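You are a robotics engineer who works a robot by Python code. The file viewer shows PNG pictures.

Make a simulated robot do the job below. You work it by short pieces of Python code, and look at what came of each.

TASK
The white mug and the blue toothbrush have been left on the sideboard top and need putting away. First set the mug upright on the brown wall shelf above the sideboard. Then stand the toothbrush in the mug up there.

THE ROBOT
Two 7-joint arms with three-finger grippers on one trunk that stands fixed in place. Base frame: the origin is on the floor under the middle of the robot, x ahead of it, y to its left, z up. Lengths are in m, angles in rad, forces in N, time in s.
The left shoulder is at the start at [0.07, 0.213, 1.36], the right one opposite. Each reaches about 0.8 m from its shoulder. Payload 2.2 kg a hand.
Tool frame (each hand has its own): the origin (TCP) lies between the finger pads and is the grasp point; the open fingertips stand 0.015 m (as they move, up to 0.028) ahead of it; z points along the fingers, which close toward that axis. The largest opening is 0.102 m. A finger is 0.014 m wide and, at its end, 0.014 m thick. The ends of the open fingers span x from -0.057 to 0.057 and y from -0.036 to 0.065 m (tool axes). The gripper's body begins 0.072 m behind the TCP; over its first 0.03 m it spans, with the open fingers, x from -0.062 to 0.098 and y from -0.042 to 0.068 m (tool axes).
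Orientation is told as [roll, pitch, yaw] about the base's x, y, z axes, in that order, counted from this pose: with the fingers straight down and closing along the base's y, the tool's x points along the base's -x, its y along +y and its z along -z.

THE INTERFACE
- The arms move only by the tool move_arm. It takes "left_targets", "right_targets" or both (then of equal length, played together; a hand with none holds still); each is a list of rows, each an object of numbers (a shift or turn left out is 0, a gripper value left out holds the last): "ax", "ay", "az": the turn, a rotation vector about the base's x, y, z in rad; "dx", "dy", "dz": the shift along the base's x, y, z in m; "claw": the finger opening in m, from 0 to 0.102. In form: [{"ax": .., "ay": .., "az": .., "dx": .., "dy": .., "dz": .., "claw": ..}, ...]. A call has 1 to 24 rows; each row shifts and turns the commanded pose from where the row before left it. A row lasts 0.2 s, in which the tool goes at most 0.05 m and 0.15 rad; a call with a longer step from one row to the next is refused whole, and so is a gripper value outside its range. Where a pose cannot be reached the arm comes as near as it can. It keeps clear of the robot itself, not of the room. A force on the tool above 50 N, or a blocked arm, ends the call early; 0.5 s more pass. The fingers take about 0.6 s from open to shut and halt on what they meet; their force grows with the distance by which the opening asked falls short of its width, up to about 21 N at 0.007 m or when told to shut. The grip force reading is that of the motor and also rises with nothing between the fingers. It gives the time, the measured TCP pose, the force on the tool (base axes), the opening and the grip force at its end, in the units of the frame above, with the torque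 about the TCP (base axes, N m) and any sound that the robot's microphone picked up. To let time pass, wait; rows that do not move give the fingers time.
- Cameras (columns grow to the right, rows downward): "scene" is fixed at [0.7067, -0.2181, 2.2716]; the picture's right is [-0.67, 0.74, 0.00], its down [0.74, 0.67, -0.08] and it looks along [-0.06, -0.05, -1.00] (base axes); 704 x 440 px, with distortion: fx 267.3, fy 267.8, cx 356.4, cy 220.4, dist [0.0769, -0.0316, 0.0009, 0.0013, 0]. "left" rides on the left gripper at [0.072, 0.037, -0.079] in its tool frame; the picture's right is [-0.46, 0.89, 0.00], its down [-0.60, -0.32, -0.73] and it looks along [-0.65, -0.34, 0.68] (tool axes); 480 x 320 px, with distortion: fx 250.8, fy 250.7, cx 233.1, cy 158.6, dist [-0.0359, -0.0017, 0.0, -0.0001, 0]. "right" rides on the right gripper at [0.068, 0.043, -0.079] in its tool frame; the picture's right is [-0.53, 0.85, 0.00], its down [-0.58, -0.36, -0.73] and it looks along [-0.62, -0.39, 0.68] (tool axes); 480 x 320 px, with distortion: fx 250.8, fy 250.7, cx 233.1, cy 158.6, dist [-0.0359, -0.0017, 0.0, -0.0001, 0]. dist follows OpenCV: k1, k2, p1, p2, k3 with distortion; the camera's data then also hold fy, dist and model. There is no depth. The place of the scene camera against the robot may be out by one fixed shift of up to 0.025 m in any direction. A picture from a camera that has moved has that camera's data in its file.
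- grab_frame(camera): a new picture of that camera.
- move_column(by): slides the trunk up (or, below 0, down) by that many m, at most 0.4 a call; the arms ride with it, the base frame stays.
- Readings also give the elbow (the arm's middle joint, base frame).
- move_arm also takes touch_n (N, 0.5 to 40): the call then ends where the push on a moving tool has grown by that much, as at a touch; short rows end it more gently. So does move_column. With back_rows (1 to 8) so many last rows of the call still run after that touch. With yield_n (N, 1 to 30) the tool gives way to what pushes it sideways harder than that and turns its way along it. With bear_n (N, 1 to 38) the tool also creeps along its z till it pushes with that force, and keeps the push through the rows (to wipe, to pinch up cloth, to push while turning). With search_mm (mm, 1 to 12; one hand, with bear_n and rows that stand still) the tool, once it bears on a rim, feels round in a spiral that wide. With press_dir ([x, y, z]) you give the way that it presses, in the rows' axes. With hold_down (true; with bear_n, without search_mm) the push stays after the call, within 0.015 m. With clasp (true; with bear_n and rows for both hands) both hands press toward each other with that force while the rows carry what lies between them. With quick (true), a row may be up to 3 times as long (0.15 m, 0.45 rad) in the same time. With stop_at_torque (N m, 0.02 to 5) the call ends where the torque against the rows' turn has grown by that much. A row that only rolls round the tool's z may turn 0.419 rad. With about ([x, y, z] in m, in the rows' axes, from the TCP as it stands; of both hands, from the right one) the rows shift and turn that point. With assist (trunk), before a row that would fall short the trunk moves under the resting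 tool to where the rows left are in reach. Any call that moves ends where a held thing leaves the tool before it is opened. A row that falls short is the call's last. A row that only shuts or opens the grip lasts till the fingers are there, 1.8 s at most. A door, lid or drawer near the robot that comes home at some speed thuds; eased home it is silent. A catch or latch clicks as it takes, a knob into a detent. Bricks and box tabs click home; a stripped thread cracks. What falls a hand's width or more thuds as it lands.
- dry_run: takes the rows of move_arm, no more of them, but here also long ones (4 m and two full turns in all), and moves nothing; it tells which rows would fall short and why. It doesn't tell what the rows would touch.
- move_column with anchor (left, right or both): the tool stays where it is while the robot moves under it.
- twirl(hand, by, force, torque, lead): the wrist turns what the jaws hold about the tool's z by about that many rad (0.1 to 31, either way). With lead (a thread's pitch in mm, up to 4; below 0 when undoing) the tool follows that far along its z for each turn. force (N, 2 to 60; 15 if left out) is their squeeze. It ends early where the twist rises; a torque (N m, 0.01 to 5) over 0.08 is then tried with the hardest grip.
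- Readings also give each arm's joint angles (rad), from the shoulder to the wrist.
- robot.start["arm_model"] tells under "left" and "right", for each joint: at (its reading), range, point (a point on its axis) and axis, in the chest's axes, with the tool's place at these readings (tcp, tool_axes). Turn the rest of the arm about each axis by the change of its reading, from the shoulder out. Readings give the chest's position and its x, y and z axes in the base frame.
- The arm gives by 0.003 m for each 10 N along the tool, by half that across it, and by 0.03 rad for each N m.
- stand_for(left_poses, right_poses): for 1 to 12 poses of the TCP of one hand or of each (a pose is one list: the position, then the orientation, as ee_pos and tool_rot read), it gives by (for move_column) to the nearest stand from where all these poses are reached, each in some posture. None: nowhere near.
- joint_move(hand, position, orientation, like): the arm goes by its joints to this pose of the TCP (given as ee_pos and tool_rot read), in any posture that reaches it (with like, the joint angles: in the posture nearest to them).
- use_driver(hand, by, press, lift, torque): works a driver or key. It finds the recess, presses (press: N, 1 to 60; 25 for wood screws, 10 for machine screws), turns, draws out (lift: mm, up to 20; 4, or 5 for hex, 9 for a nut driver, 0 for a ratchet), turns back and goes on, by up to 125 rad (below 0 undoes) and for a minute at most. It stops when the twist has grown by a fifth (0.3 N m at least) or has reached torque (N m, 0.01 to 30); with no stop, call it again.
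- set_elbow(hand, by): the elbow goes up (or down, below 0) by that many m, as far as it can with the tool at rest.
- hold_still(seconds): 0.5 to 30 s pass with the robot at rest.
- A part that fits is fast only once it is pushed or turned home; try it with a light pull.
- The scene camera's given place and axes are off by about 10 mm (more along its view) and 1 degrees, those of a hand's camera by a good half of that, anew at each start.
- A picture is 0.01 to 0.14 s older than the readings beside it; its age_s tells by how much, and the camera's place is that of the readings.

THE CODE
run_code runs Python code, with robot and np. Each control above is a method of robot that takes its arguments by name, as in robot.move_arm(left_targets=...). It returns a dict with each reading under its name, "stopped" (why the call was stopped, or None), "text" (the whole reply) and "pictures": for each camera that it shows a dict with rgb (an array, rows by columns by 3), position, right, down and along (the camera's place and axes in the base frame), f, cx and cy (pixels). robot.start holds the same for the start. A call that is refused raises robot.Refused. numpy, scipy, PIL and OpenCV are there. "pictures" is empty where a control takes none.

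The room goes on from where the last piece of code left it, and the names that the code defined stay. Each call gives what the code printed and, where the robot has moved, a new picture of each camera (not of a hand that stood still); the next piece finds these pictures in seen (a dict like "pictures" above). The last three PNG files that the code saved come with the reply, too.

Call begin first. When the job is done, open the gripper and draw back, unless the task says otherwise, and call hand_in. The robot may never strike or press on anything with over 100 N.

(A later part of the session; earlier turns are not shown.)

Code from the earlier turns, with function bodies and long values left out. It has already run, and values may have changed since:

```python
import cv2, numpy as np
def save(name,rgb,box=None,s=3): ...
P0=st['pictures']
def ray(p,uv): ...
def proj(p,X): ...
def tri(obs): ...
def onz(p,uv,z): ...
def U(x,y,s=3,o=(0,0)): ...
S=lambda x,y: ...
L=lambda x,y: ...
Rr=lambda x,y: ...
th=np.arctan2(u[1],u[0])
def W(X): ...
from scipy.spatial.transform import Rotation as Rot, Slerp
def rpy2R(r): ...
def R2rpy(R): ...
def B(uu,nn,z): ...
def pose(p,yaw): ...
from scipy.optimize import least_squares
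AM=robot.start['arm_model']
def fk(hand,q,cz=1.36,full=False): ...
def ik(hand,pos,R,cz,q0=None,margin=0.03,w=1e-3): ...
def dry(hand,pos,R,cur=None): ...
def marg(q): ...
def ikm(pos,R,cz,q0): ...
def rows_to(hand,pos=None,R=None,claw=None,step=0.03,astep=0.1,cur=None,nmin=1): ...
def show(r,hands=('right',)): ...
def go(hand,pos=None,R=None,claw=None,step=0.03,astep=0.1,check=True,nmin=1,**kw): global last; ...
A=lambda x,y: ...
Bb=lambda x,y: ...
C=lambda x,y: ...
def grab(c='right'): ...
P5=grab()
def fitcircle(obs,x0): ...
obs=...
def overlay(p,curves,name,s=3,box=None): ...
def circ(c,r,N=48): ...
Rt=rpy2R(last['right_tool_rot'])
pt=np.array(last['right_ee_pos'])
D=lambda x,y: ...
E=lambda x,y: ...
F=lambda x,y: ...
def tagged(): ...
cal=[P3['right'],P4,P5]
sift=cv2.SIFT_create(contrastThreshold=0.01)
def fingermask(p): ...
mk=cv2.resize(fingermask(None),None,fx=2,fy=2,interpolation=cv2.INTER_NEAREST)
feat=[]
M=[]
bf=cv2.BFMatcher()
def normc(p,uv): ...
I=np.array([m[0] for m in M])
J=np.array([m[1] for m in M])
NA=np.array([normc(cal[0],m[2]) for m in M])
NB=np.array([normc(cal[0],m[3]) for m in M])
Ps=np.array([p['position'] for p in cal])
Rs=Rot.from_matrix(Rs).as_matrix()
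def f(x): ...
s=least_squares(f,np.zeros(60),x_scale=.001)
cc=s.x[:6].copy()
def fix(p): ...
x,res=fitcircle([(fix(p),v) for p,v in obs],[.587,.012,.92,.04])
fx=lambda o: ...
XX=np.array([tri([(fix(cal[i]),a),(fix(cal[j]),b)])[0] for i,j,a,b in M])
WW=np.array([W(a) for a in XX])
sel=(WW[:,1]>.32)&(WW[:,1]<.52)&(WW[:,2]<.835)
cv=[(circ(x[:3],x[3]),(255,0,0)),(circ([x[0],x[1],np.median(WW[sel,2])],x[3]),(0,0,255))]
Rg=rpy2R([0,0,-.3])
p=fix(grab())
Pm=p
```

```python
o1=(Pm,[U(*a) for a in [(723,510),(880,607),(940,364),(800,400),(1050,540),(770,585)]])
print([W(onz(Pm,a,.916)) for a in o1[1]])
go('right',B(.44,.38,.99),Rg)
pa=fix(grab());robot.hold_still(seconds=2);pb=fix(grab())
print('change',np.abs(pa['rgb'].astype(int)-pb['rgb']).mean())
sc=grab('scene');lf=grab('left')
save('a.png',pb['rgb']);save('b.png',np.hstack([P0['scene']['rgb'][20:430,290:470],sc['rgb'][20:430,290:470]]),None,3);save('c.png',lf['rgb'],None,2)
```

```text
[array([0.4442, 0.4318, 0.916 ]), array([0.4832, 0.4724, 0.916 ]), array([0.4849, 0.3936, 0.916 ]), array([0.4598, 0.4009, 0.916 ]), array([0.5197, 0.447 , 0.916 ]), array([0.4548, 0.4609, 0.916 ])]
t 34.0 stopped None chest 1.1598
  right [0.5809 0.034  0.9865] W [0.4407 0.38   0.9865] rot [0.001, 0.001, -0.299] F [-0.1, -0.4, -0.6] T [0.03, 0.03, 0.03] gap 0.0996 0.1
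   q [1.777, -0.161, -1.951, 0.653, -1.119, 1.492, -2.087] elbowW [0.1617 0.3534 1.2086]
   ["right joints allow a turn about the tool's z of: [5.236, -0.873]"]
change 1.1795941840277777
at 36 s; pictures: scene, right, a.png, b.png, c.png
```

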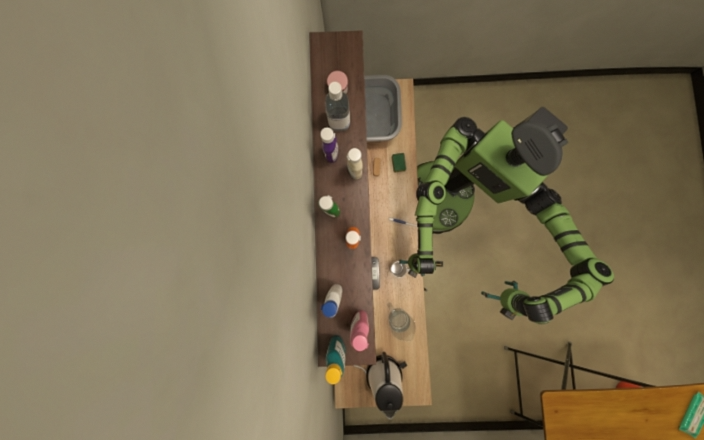

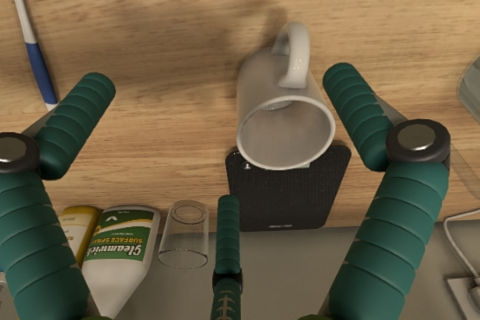

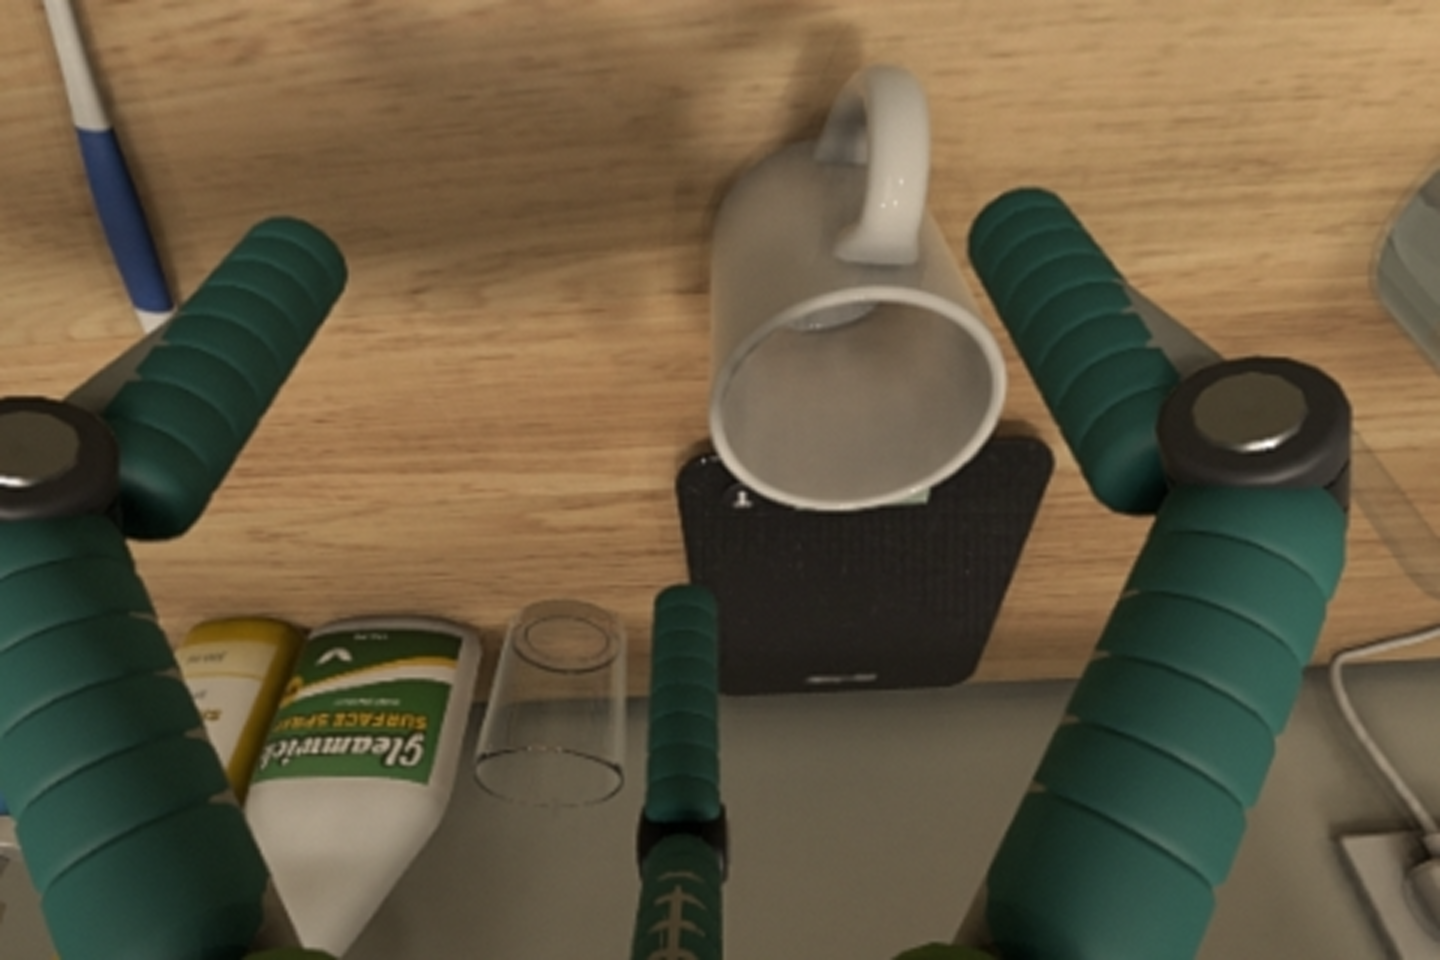

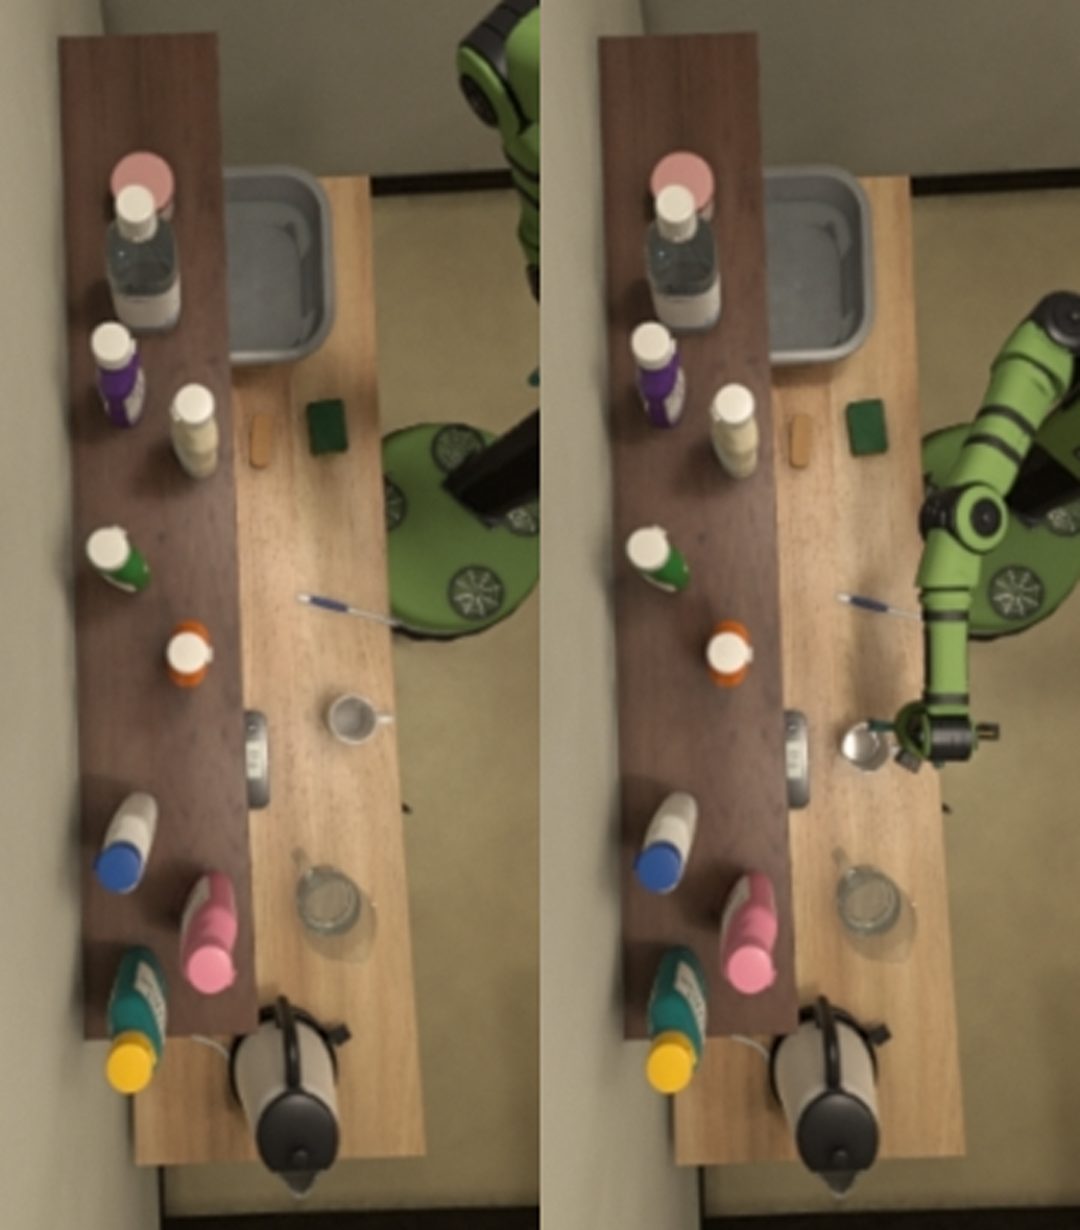

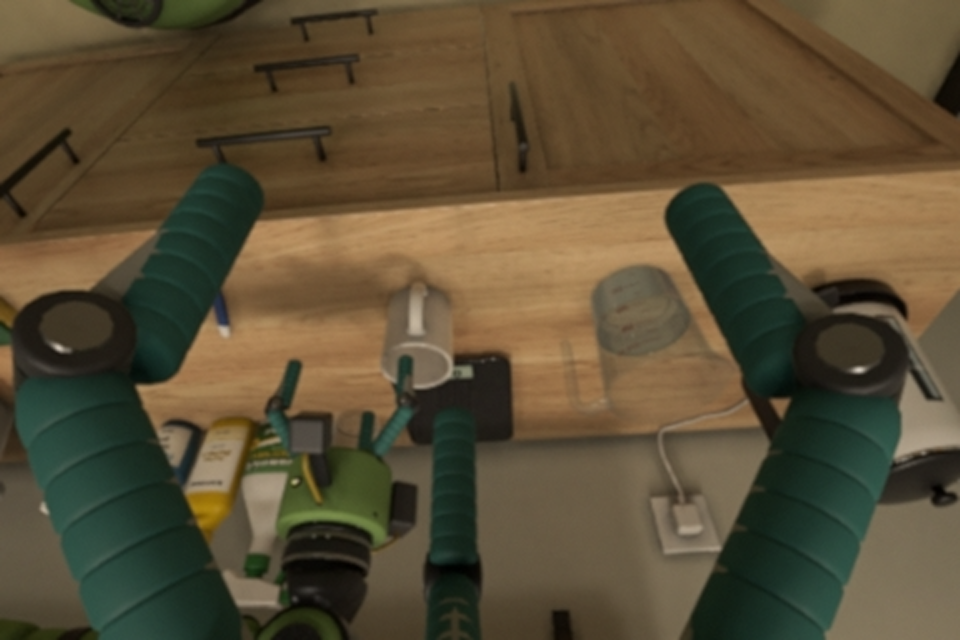

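```python
o2=(pb,[U(*a) for a in [(709,415),(1007,385),(840,511),(875,286),(770,320),(950,475),(740,476),(975,322)]])
x,res=fitcircle([o1,o2],[*B(.483,.433,0)[:2],.916,.04]);print(x,W(x[:3]),res);mug=x
X,e=tri([(Pm,U(953,260)),(pb,U(896,182))]);hw=W(X)-W(mug[:3]);print('handle',W(X),e,np.degrees(np.arctan2(hw[0],hw[1])))
for h,sh in (('right',[.07,-.2132]),('left',[.07,.2134])):
    q=np.array(AM[h]['at']);rr=[]
    for j4 in (.035,.1,.2,.3,.4,.5,.6):
        q[3]=j4;P=fk(h,q,0,True)[2];rr.append(np.linalg.norm(P[5]-P[1]))
    print(h,np.array(rr),np.linalg.norm(mug[:2]-sh))
def tiltR(yaw,t,az):
    d=np.array([np.cos(az),np.sin(az),0]);ax=np.cross([0,0,-1],d)
    return Rot.from_rotvec(ax*t).as_matrix()@rpy2R([0,0,yaw])
azm=np.arctan2(mug[1]+.2132,mug[0]-.07)
for t in (4,6,8,10,12):
    for z in (.95,.90):
        print(t,z,dry('right',np.r_[mug[:2],z],tiltR(-.15,np.radians(t),azm)))
```

```text
[0.6564 0.0198 0.9081 0.0417] [0.4851 0.4427 0.9081] [-0.0006  0.0001  0.0011  0.0009  0.0008  0.0001  0.0001 -0.0004  0.0005
 -0.0001 -0.0004 -0.0003 -0.0006 -0.0013]
handle [0.4854 0.3733 0.913 ] [0.0012, 0.0012] 179.76470674680903
right [0.5809 0.5822 0.5829 0.5821 0.5799 0.5762 0.5711] 0.6310454273371361
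left [0.5809 0.5821 0.5828 0.582  0.5798 0.5762 0.5711] 0.6175560127994104
4 0.95 right hand would fall short: row 1 (row 1: the arm is stretched; short by 0.057 m and 0.105 rad; no clear posture reaches the last pose from here; it does with the tool turned by [0.314, -0.419, 0.017] rad about the base axes; with assist the robot looks for a place from which the rows are in reach)
4 0.9 right hand would fall short: row 1 (row 1: the arm is stretched; short by 0.072 m and 0.105 rad; no clear posture reaches the last pose from here; it does with the tool turned by [0.314, -0.419, 0.017] rad about the base axes; with assist the robot looks for a place from which the rows are in reach)
6 0.95 right hand would fall short: row 1 (row 1: the arm is stretched; short by 0.05 m and 0.105 rad; no clear posture reaches the last pose from here; it does with the tool turned by [0.314, -0.419, 0.017] rad about the base axes; with assist the robot looks for a place from which the rows are in reach)
6 0.9 right hand would fall short: row 1 (row 1: the arm is stretched; short by 0.067 m and 0.105 rad; no clear posture reaches the last pose from here; it does with the tool turned by [0.314, -0.419, 0.017] rad about the base axes; with assist the robot looks for a place from which the rows are in reach)
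8 0.95 right hand would fall short: row 1 (row 1: the arm is stretched; short by 0.043 m and 0.105 rad; no clear posture reaches the last pose from here; it does with the tool turned by [0.314, -0.419, 0.017] rad about the base axes; with assist the robot looks for a place from which the rows are in reach)
8 0.9 right hand would fall short: row 1 (row 1: the arm is stretched; short by 0.054 m and 0.087 rad; no clear posture reaches the last pose from here; it does with the tool turned by [0.314, -0.419, 0.017] rad about the base axes; with assist the robot looks for a place from which the rows are in reach)
10 0.95 right hand would fall short: row 1 (row 1: the arm is stretched; short by 0.03 m and 0.087 rad; no clear posture reaches the last pose from here; it does with the tool turned by [0.314, -0.419, 0.017] rad about the base axes; with assist the robot looks for a place from which the rows are in reach)
10 0.9 right hand would fall short: row 1 (row 1: the arm is stretched; short by 0.041 m and 0.07 rad; no clear posture reaches the last pose from here; it does with the tool turned by [0.314, -0.419, 0.017] rad about the base axes; with assist the robot looks for a place from which the rows are in reach)
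12 0.95 right hand would fall short: row 1 (row 1: the arm is stretched; short by 0.007 m and 0.017 rad; no clear posture reaches the last pose from here; it does with the tool turned by [0.157, -0.209, 0.017] rad about the base axes; with assist the robot looks for a place from which the rows are in reach)
12 0.9 right hand would fall short: row 1 (row 1: the arm is stretched; short by 0.021 m and 0.035 rad; no clear posture reaches the last pose from here; it does with the tool turned by [0.157, -0.209, 0.017] rad about the base axes; with assist the robot looks for a place from which the rows are in reach)
at 36 s; pictures: scene
```

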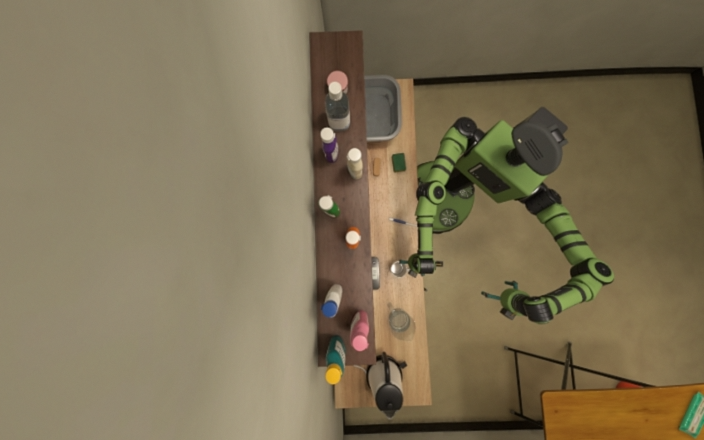

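```python
def fitc_fixed(obs,z=.916,r=.039,x0=None):
    P=np.array([onz(p,uv,z)[:2] for p,uvs in obs for uv in uvs])
    s=least_squares(lambda c:np.linalg.norm(P-c,axis=1)-r,P.mean(0));return s.x,s.fun
c,res=fitc_fixed([o1,o2]);print(c,W(np.r_[c,0]),res)
mugc=c
last=robot.move_column(by=-0.03,anchor='right');show(last)
azm=np.arctan2(mugc[1]+.2132,mugc[0]-.07);dm=np.array([np.cos(azm),np.sin(azm)]);print(np.degrees(azm))
# finger on tool +y points along dm  -> yaw = azm-90deg
Rp=tiltR(azm-np.pi/2,np.radians(5),azm);print(R2rpy(Rp))
pp=np.r_[mugc-0.0393*dm,.912]
print(dry('right',pp,Rp))
go('right',pp+[0,0,.06]-np.r_[dm*.005,0],Rp,claw=.04)
p=fix(grab());overlay(p,[(circ(np.r_[mugc,.916],.039),(255,0,0))],'a.png')
save('c.png',grab('left')['rgb'],(100,120,300,320),4)
```

```text
[0.6492 0.0242] [0.4829 0.4346 0.    ] [-0.0002 -0.0011  0.002   0.0018 -0.0002 -0.0005  0.0003  0.0005  0.0021
 -0.0005 -0.0008  0.0013  0.0003 -0.0011]
t 37.1 stopped None chest 1.1316
  right [0.581  0.0326 0.9866] W [0.4398 0.381  0.9866] rot [0.001, 0.001, -0.299] F [-0.3, 0.7, 0.9] T [-0.01, 0.0, 0.03] gap 0.0996 0.0
   q [1.833, -0.182, -1.976, 0.604, -1.054, 1.539, -2.119] elbowW [0.165  0.3444 1.1939]
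22.28533307478182
[ 0.0873  0.     -1.1818]
every row is in reach
t 39.3 stopped None chest 1.1318
  right [0.6068 0.008  0.9731] W [0.4412 0.4167 0.9731] rot [0.086, -0.005, -1.186] F [0.8, -0.3, -0.3] T [-0.01, 0.0, 0.0] gap 0.0379 0.1
   q [1.836, -0.096, -2.042, 0.696, -1.052, 1.396, -1.25] elbowW [0.1489 0.363  1.1994]
   ["right joints allow a turn about the tool's z of: [4.363, -1.745]"]
at 39 s; pictures: scene, right, left, a.png, c.png
```

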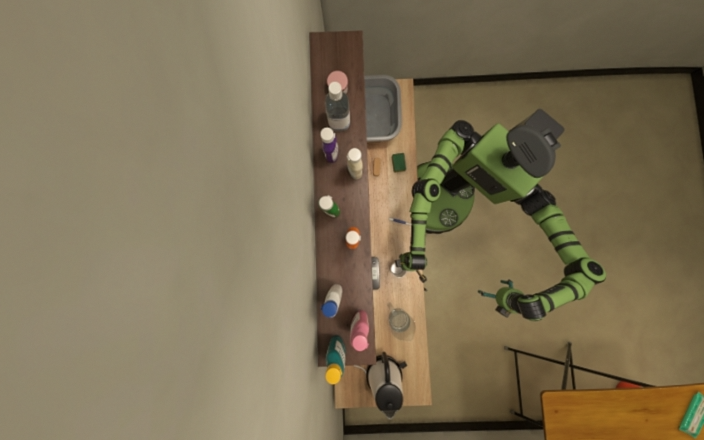

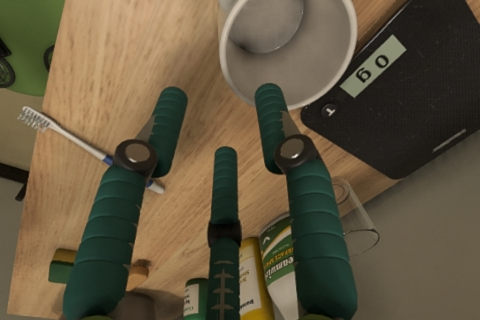

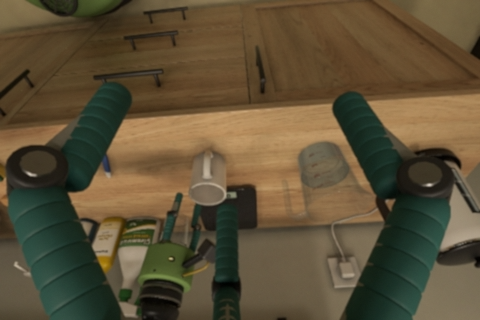

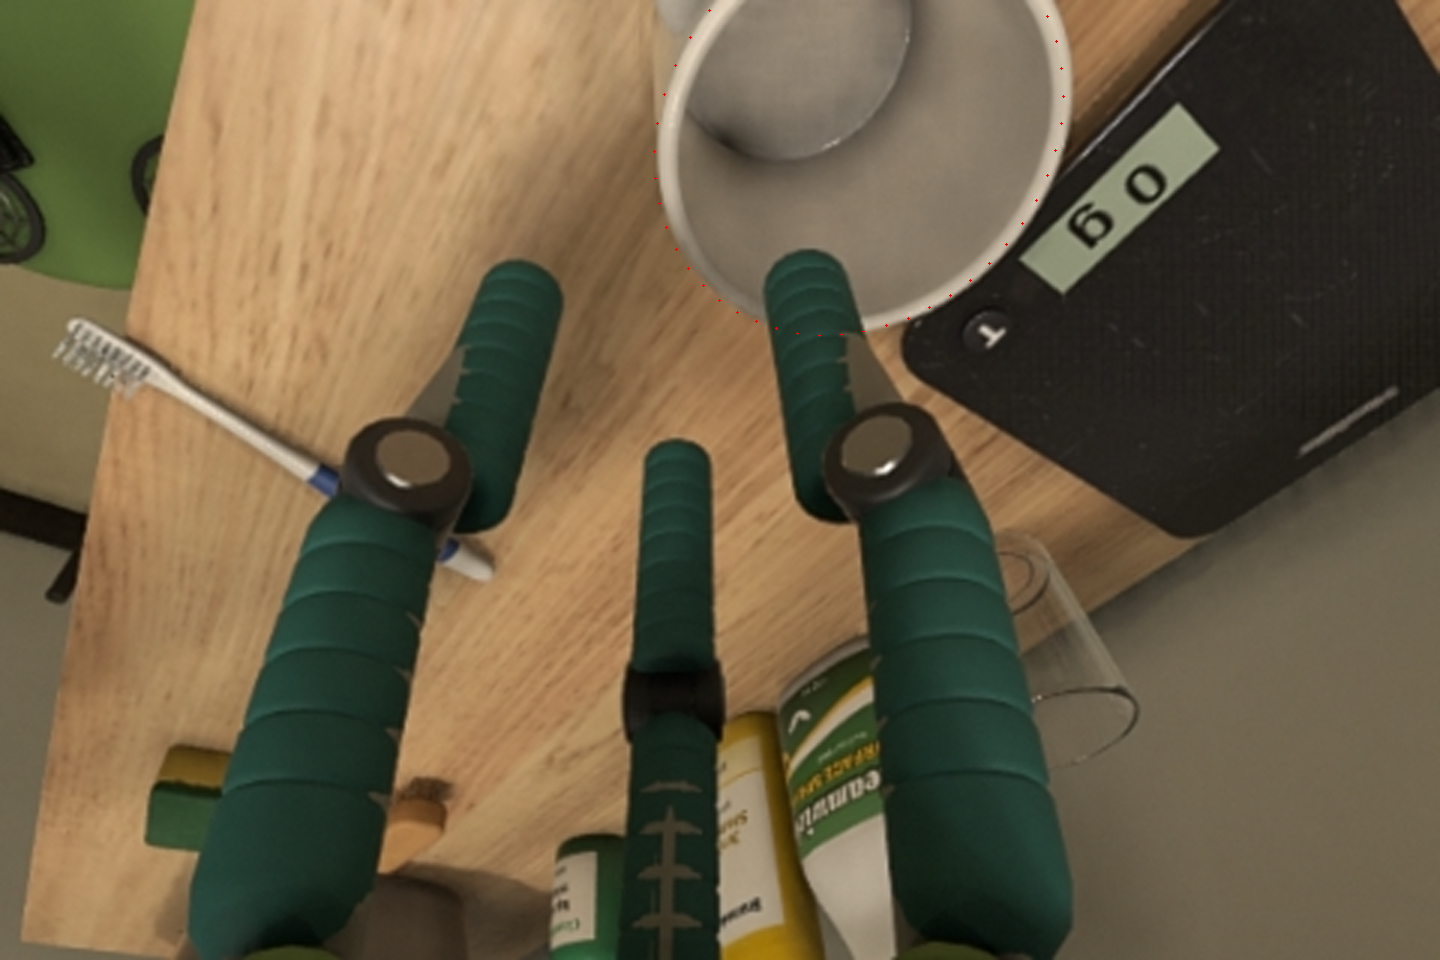

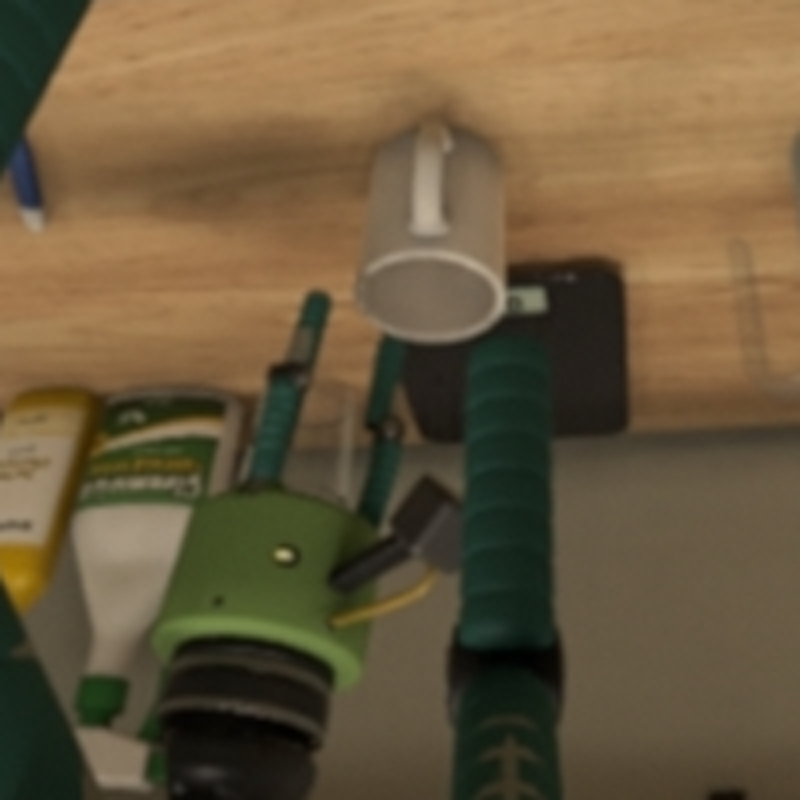

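```python
pp=np.r_[mugc+[.0003,.0008]-0.0395*dm,.908]
go('right',pp,Rp,step=.01,touch_n=3)
p=fix(grab());overlay(p,[(circ(np.r_[mugc,.916],.039),(255,0,0))],'a.png',2)
save('c.png',grab('left')['rgb'],(100,120,300,320),4)
```

```text
t 42.4 stopped None chest 1.1318
  right [0.6134 0.0106 0.9075] W [0.4478 0.4194 0.9075] rot [0.084, 0.003, -1.177] F [0.6, 0.2, -0.2] T [0.01, 0.02, 0.05] gap 0.0379 0.1
   q [1.7, -0.131, -2.065, 0.618, -1.096, 1.312, -1.29] elbowW [0.1569 0.3605 1.1559]
   ["right joints allow a turn about the tool's z of: [4.363, -1.745]"]
at 42 s; pictures: scene, right, a.png, c.png
```

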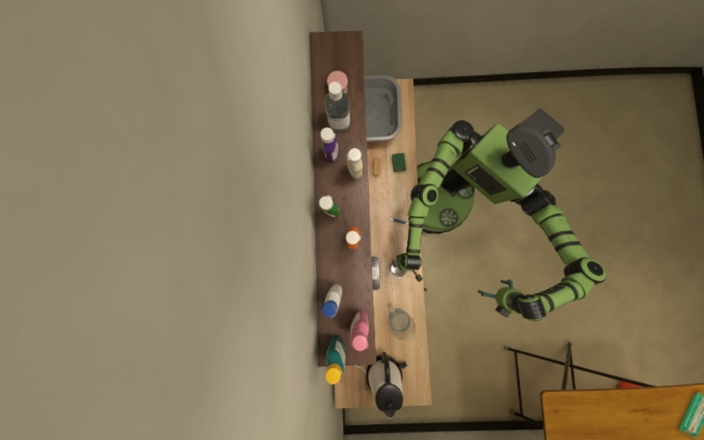

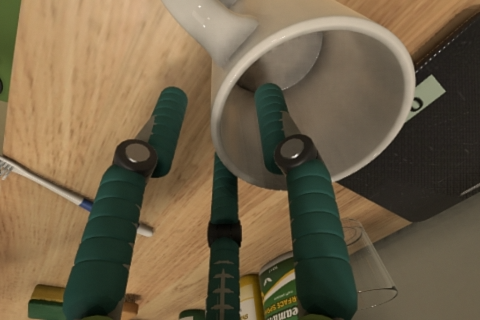

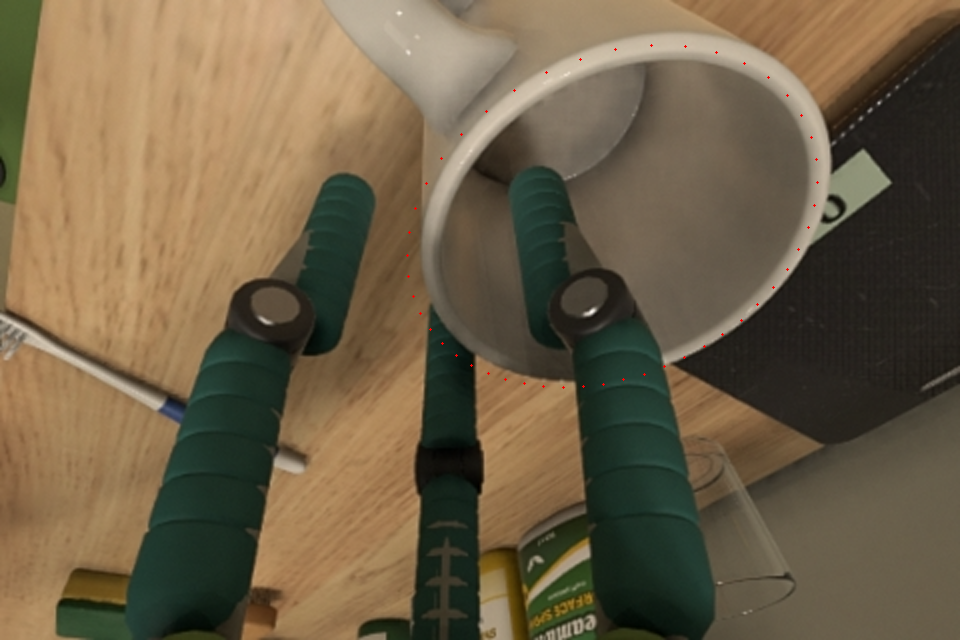

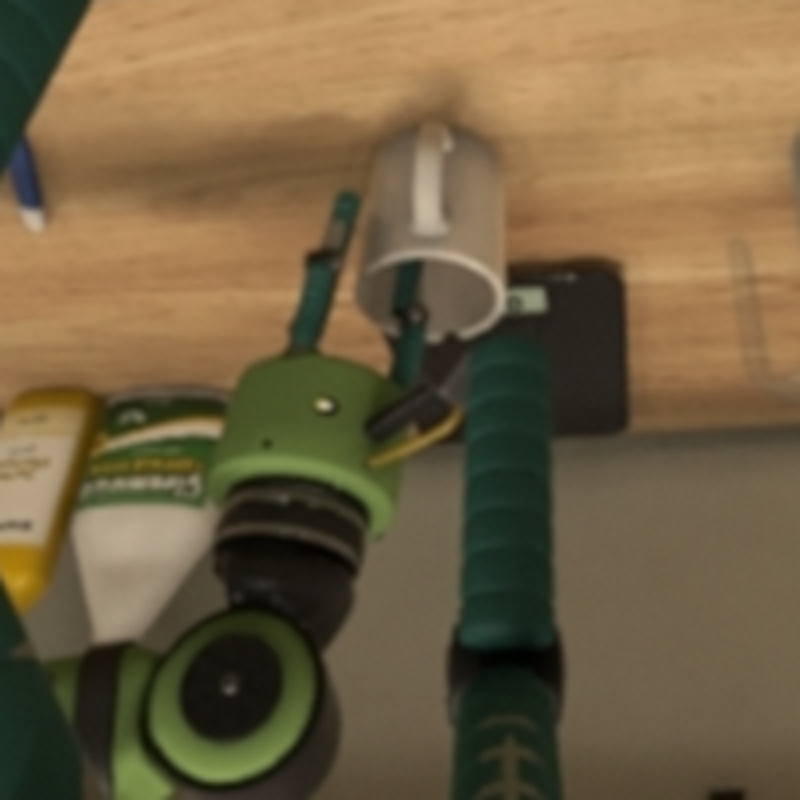

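```python
def claw(vals,hand='right'):
    global last
    last=robot.move_arm(**{hand+'_targets':[dict(claw=float(v)) for v in vals]});show(last,(hand,));return last
last=robot.move_arm(right_targets=[dict(dx=float(dm[0]*.0015),dy=float(dm[1]*.0015))])
claw([.03,.024,.018,.013,.008,.003,0,0,0])
save('a.png',grab()['rgb'],None,2)
save('c.png',grab('left')['rgb'],(100,120,300,320),4)
```

```text
t 45.5 stopped None chest 1.1318
  right [0.6138 0.0097 0.9073] W [0.4474 0.4203 0.9073] rot [0.081, 0.004, -1.177] F [0.8, 0.9, 1.0] T [-0.04, 0.06, 0.03] gap 0.0054 17.6
   q [1.691, -0.148, -2.061, 0.574, -1.093, 1.33, -1.311] elbowW [0.164  0.3584 1.1521]
   ["right joints allow a turn about the tool's z of: [4.363, -1.745]"]
at 46 s; pictures: scene, right, a.png, c.png
```

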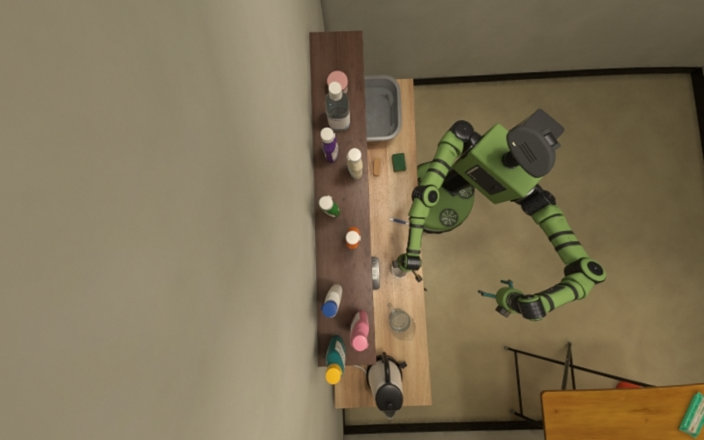

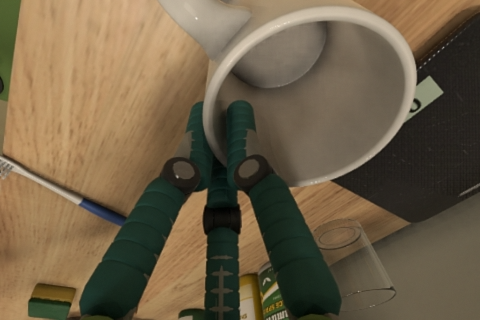

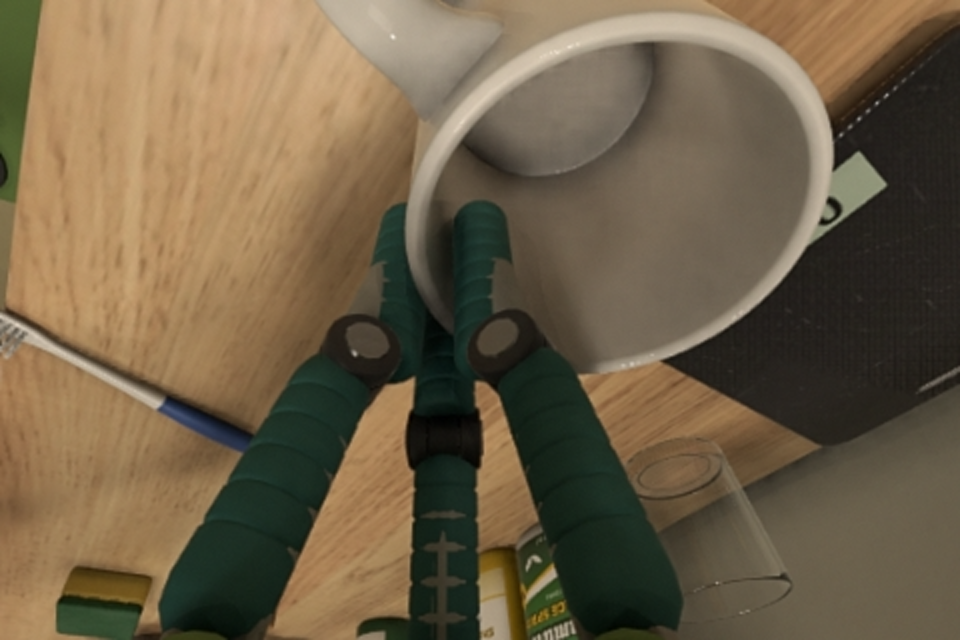

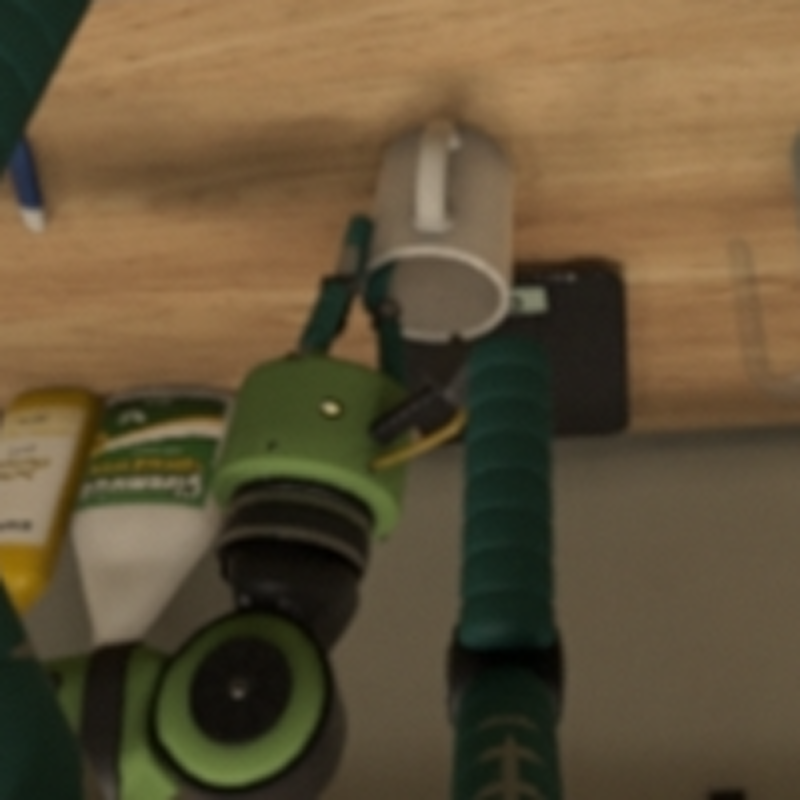

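```python
zpick=last['right_ee_pos'][2]
last=robot.move_arm(right_targets=[dict(dz=.003)]*4)
last=robot.hold_still(seconds=1.0);show(last)
Pg=fix(grab())
save('a.png',Pg['rgb'],None,3)
save('c.png',grab('left')['rgb'],(100,120,300,320),4)
```

```text
t 47.8 stopped None chest 1.1318
  right [0.6139 0.0103 0.9191] W [0.4479 0.42   0.9191] rot [0.081, 0.007, -1.175] F [0.1, -0.6, -2.4] T [-0.05, 0.13, 0.04] gap 0.0054 17.6
   q [1.716, -0.136, -2.053, 0.6, -1.089, 1.339, -1.3] elbowW [0.1581 0.3579 1.159 ]
at 48 s; pictures: scene, right, a.png, c.png
```

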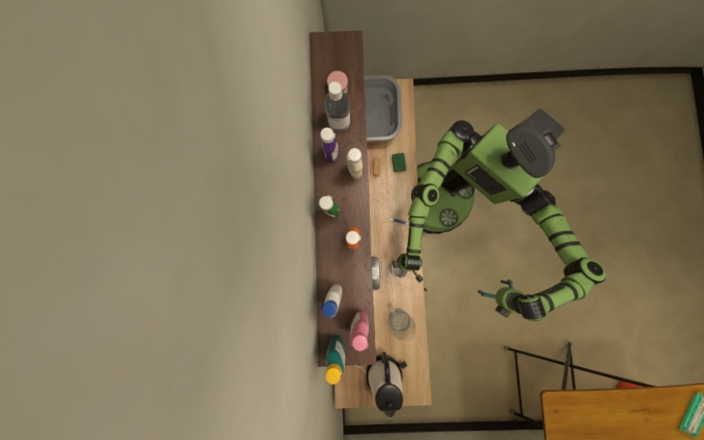

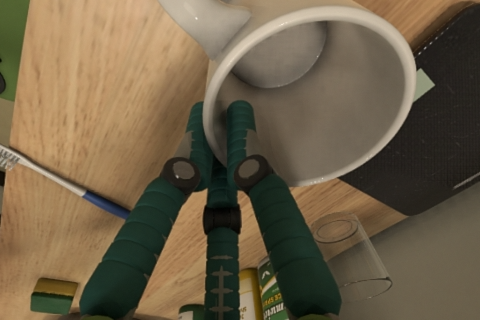

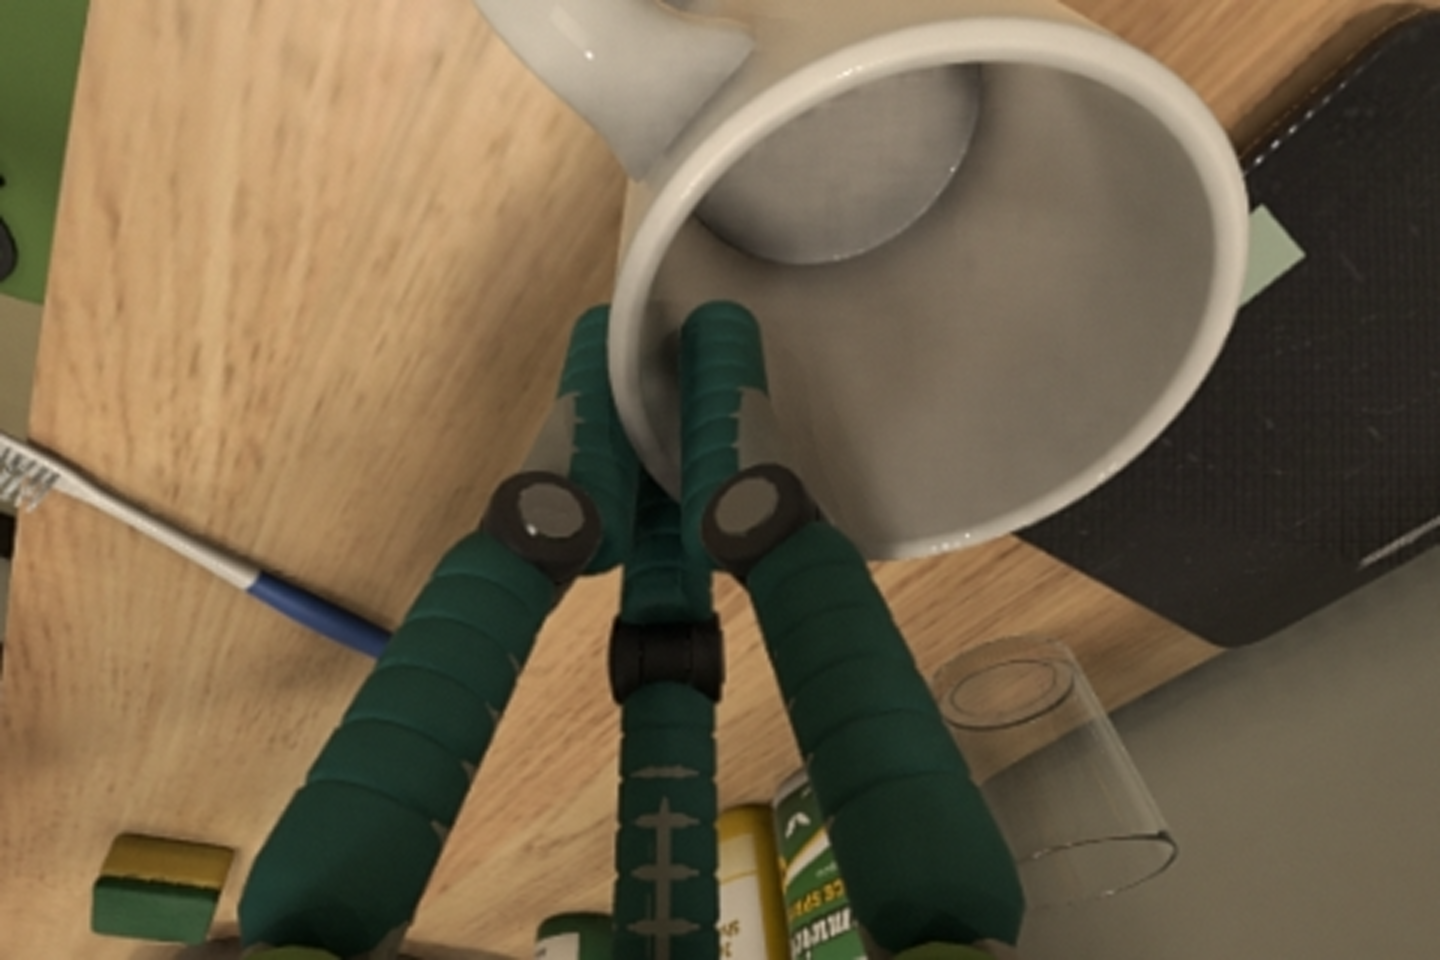

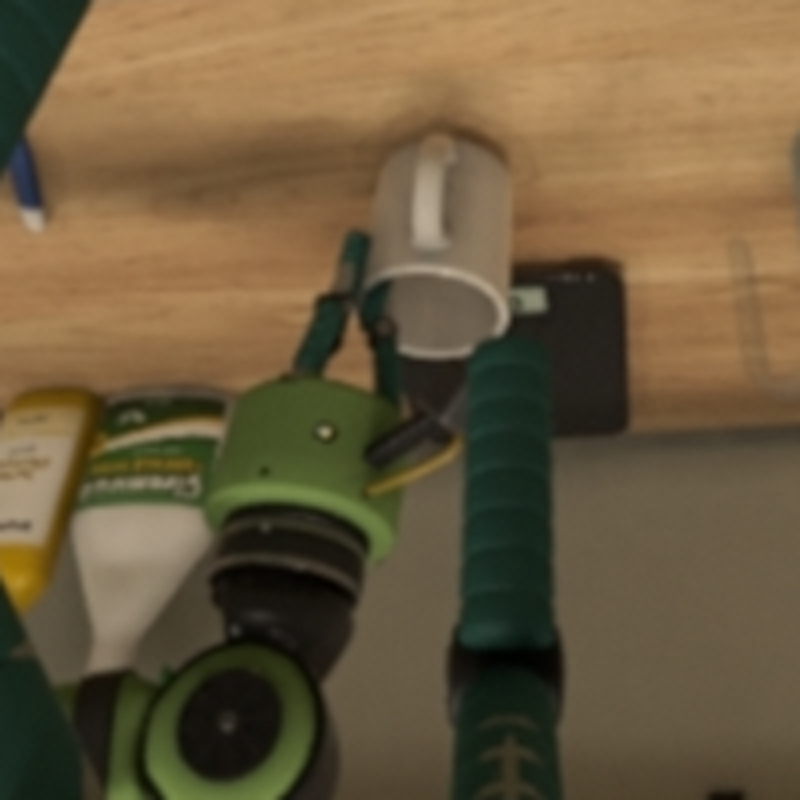

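```python
rimp=[U(*a) for a in [(623,345),(650,250),(740,140),(850,72),(1000,38),(1140,70),(1215,160),(1230,245),(1180,390),(1060,497),(940,547)]]
botp=[U(*a) for a in [(700,222),(750,253),(815,264),(900,232),(955,170),(980,100)]]
def fitmug(p,rimp,botp,c0):
    def f(x):
        ax=np.array([x[3],x[4],1]);ax/=np.linalg.norm(ax);out=[]
        for uvs,c,r in ((rimp,x[:3],x[5]),(botp,x[:3]-ax*x[6],x[7])):
            for uv in uvs:
                o,d=ray(p,uv);X=o+d*((c-o)@ax)/(d@ax);out.append((np.linalg.norm(X-c)-r)/.0004)
        return np.r_[out,(x[5]-.037)/.0005,(x[6]-.089)/.003,(x[7]-.034)/.002]
    s=least_squares(f,np.r_[c0,0,0,.037,.089,.034]);return s.x,s.fun
x,res=fitmug(Pg,rimp,botp,np.r_[mugc,.93]);print(x,res.round(1))
Rt=rpy2R(last['right_tool_rot']);pt=np.array(last['right_ee_pos'])
axw=np.array([x[3],x[4],1]);axw/=np.linalg.norm(axw)
mug_t=Rt.T@(x[:3]-pt);ax_t=Rt.T@axw;print('rim centre in tool',mug_t,'axis in tool',ax_t,'tilt now',np.degrees(np.arccos(axw[2])))
```

```text
[ 0.6506  0.0301  0.9287 -0.039   0.0001  0.037   0.0882  0.0339] [ 0.7 -0.2 -1.  -0.7  0.5  1.5  0.2 -0.7 -0.7 -1.   1.4  0.1 -0.9  0.4
  0.3 -0.3  0.4 -0.  -0.3 -0. ]
rim centre in tool [ 0.0042  0.0421 -0.0062] axis in tool [ 0.0221  0.045  -0.9987] tilt now 2.2354243460707655
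at 48 s; pictures: none, as the robot has not moved
```

```python
def levelR(phi):
    R=rpy2R([0,0,np.radians(phi)+th-np.pi])
    a=R@ax_t;v=np.cross(a,[0,0,1]);return Rot.from_rotvec(v/np.linalg.norm(v)*np.arcsin(np.linalg.norm(v))).as_matrix()@R
Rs_=levelR(38);print(R2rpy(Rs_),W(Rs_@mug_t))
go('right',B(.42,.41,.97),levelR(62),step=.012)
go('right',B(.31,.39,1.10),Rs_,step=.02,astep=.06)
```

```text
[ 0.045   0.0221 -1.7079] [0.0289 0.0305 0.0082]
t 49.2 stopped None chest 1.1318
  right [ 0.5881 -0.0009  0.97  ] W [0.4216 0.41   0.97  ] rot [0.054, 0.017, -1.292] F [-0.3, 0.7, -2.5] T [-0.01, 0.09, 0.01] gap 0.0054 17.5
   q [1.862, -0.012, -2.028, 0.86, -1.056, 1.381, -1.08] elbowW [0.1316 0.3821 1.2048]
   ["right joints allow a turn about the tool's z of: [4.189, -1.92]"]
t 51.5 stopped None chest 1.1299
  right [ 0.4921 -0.064   1.1015] W [0.3087 0.3885 1.1015] rot [0.038, 0.022, -1.71] F [0.3, -0.8, -2.9] T [0.01, 0.13, 0.02] gap 0.0054 17.7
   q [2.297, 0.304, -2.044, 1.435, -0.883, 1.456, -0.497] elbowW [0.0215 0.4085 1.3157]
   ["right joints allow a turn about the tool's z of: [3.84, -2.618]"]
at 51 s; pictures: scene, right
```

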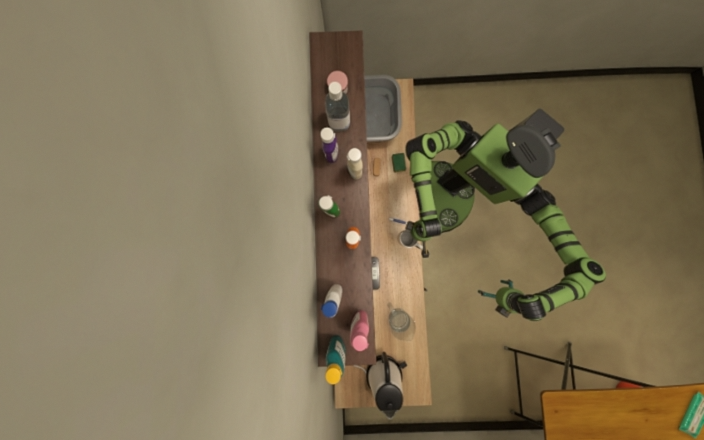

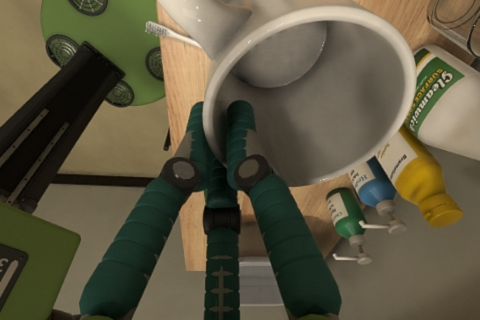

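```python
last=robot.move_column(by=0.268);show(last,('left','right'));print(last['trunk travel left (down, up)'])
Rl=tiltR(-.35,np.radians(25),th-np.pi/2-0.15)
go('left',B(.36,.17,1.46),Rl)
```

```text
t 55.4 stopped None chest 1.3976
  left [0.4692 0.3234 1.4122] W [0.562  0.0944 1.4122] rot [-0.001, 0.0, -0.399] F [-0.6, 0.1, -0.9] T [0.0, 0.03, 0.03] gap 0.0999 0.1
   q [2.313, 0.904, -1.911, 1.454, -1.154, 1.876, -3.002] elbowW [ 0.4656 -0.1507  1.5323]
  right [ 0.492  -0.0643  1.3679] W [0.3085 0.3887 1.3679] rot [0.035, 0.022, -1.705] F [0.3, -0.5, -3.0] T [0.0, 0.14, 0.0] gap 0.0054 17.2
   q [2.304, 0.298, -2.054, 1.435, -0.873, 1.452, -0.503] elbowW [0.0215 0.4082 1.5854]
[-0.936, 0.004]
t 57.8 stopped None chest 1.3978
  left [0.3764 0.1267 1.4609] W [0.3584 0.1711 1.4609] rot [-0.255, -0.352, -0.306] F [0.5, -0.3, -0.6] T [0.0, -0.02, 0.0] gap 0.0999 0.1
   q [2.475, 0.902, -1.712, 2.0, -0.902, 1.426, -2.334] elbowW [ 0.4461 -0.1702  1.5599]
   ["left joints allow a turn about the tool's z of: [0.698, -5.585]"]
at 58 s; pictures: scene, right, left
```

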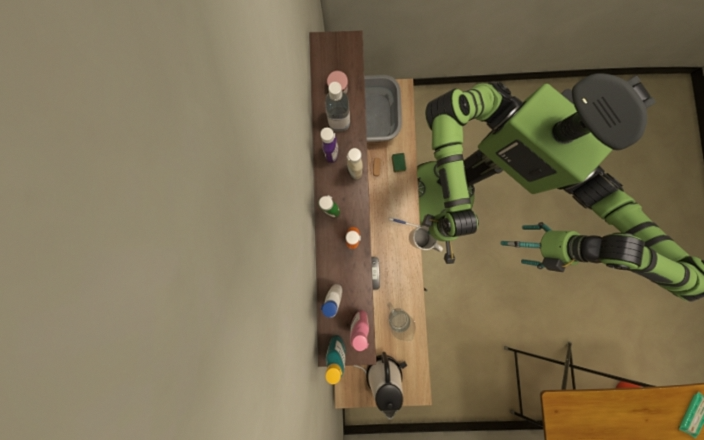

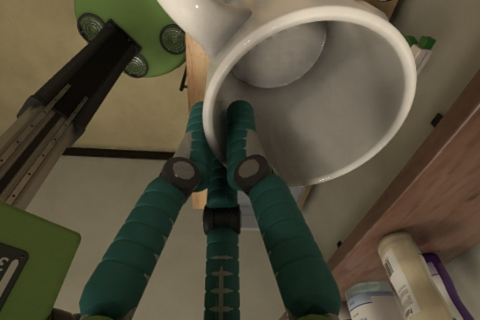

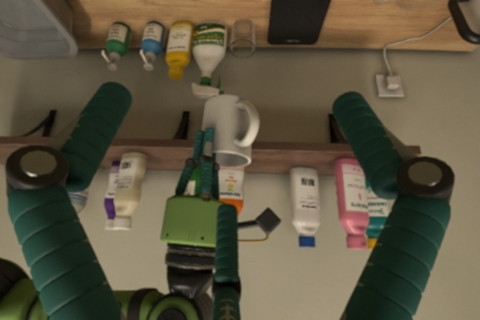

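```python
for z in (1.285,1.29):
    print(z,'edge',[W(onz(*fx(o),z))[1].round(4) for o in (Bb(400,407),Bb(900,396),A(500,479),A(900,365),Rr(700,540))])
z=1.288
for k,o in dict(green=Bb(640,573),greenA=A(925,520),orL=Bb(778,500),orF=Bb(850,481),crR=Bb(367,495),crF=Bb(305,460),crA=A(684,505)).items(): print(k,W(onz(*fx(o),z)))
for k,v in dict(cream=[Rr(557,828),A(600,874)],orange=[Rr(944,862),A(1305,795)],purple=[Rr(443,862),A(556,932)]).items():
    X,e=tri([fx(o) for o in v]);print(k,W(X),e)
print('green cap',W(onz(*fx(Rr(752,886)),1.474)))
go('right',B(.178,.48,1.405),Rs_,step=.02)
print(dry('right',B(.178,.615,1.40),Rs_))
save('c.png',grab('left')['rgb'],(80,60,340,300),4)
```

```text
1.285 edge [np.float64(0.5995), np.float64(0.5946), np.float64(0.5972), np.float64(0.5961), np.float64(0.6006)]
1.29 edge [np.float64(0.5951), np.float64(0.5903), np.float64(0.5929), np.float64(0.5918), np.float64(0.5945)]
green [0.2334 0.7092 1.288 ]
greenA [0.2383 0.7084 1.288 ]
orL [0.2991 0.6535 1.288 ]
orF [0.3298 0.641  1.288 ]
crR [0.1139 0.6496 1.288 ]
crF [0.0943 0.6269 1.288 ]
crA [0.1167 0.6484 1.288 ]
cream [0.0862 0.6427 1.4728] [0.0, 0.0]
orange [0.3292 0.651  1.474 ] [0.0005, 0.0005]
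purple [0.0232 0.7225 1.473 ] [0.0002, 0.0002]
green cap [0.2251 0.7243 1.474 ]
t 60.1 stopped None chest 1.3987
  right [ 0.4621 -0.219   1.4053] W [0.1793 0.4789 1.4053] rot [0.039, 0.018, -1.709] F [0.5, 0.0, -2.3] T [-0.02, 0.17, 0.02] gap 0.0054 17.0
   q [2.468, 0.716, -2.121, 1.625, -0.951, 1.609, -0.686] elbowW [-0.107   0.4449  1.5788]
   ["right joints allow a turn about the tool's z of: [3.84, -2.443]"]
every row is in reach
at 60 s; pictures: scene, right, c.png
```

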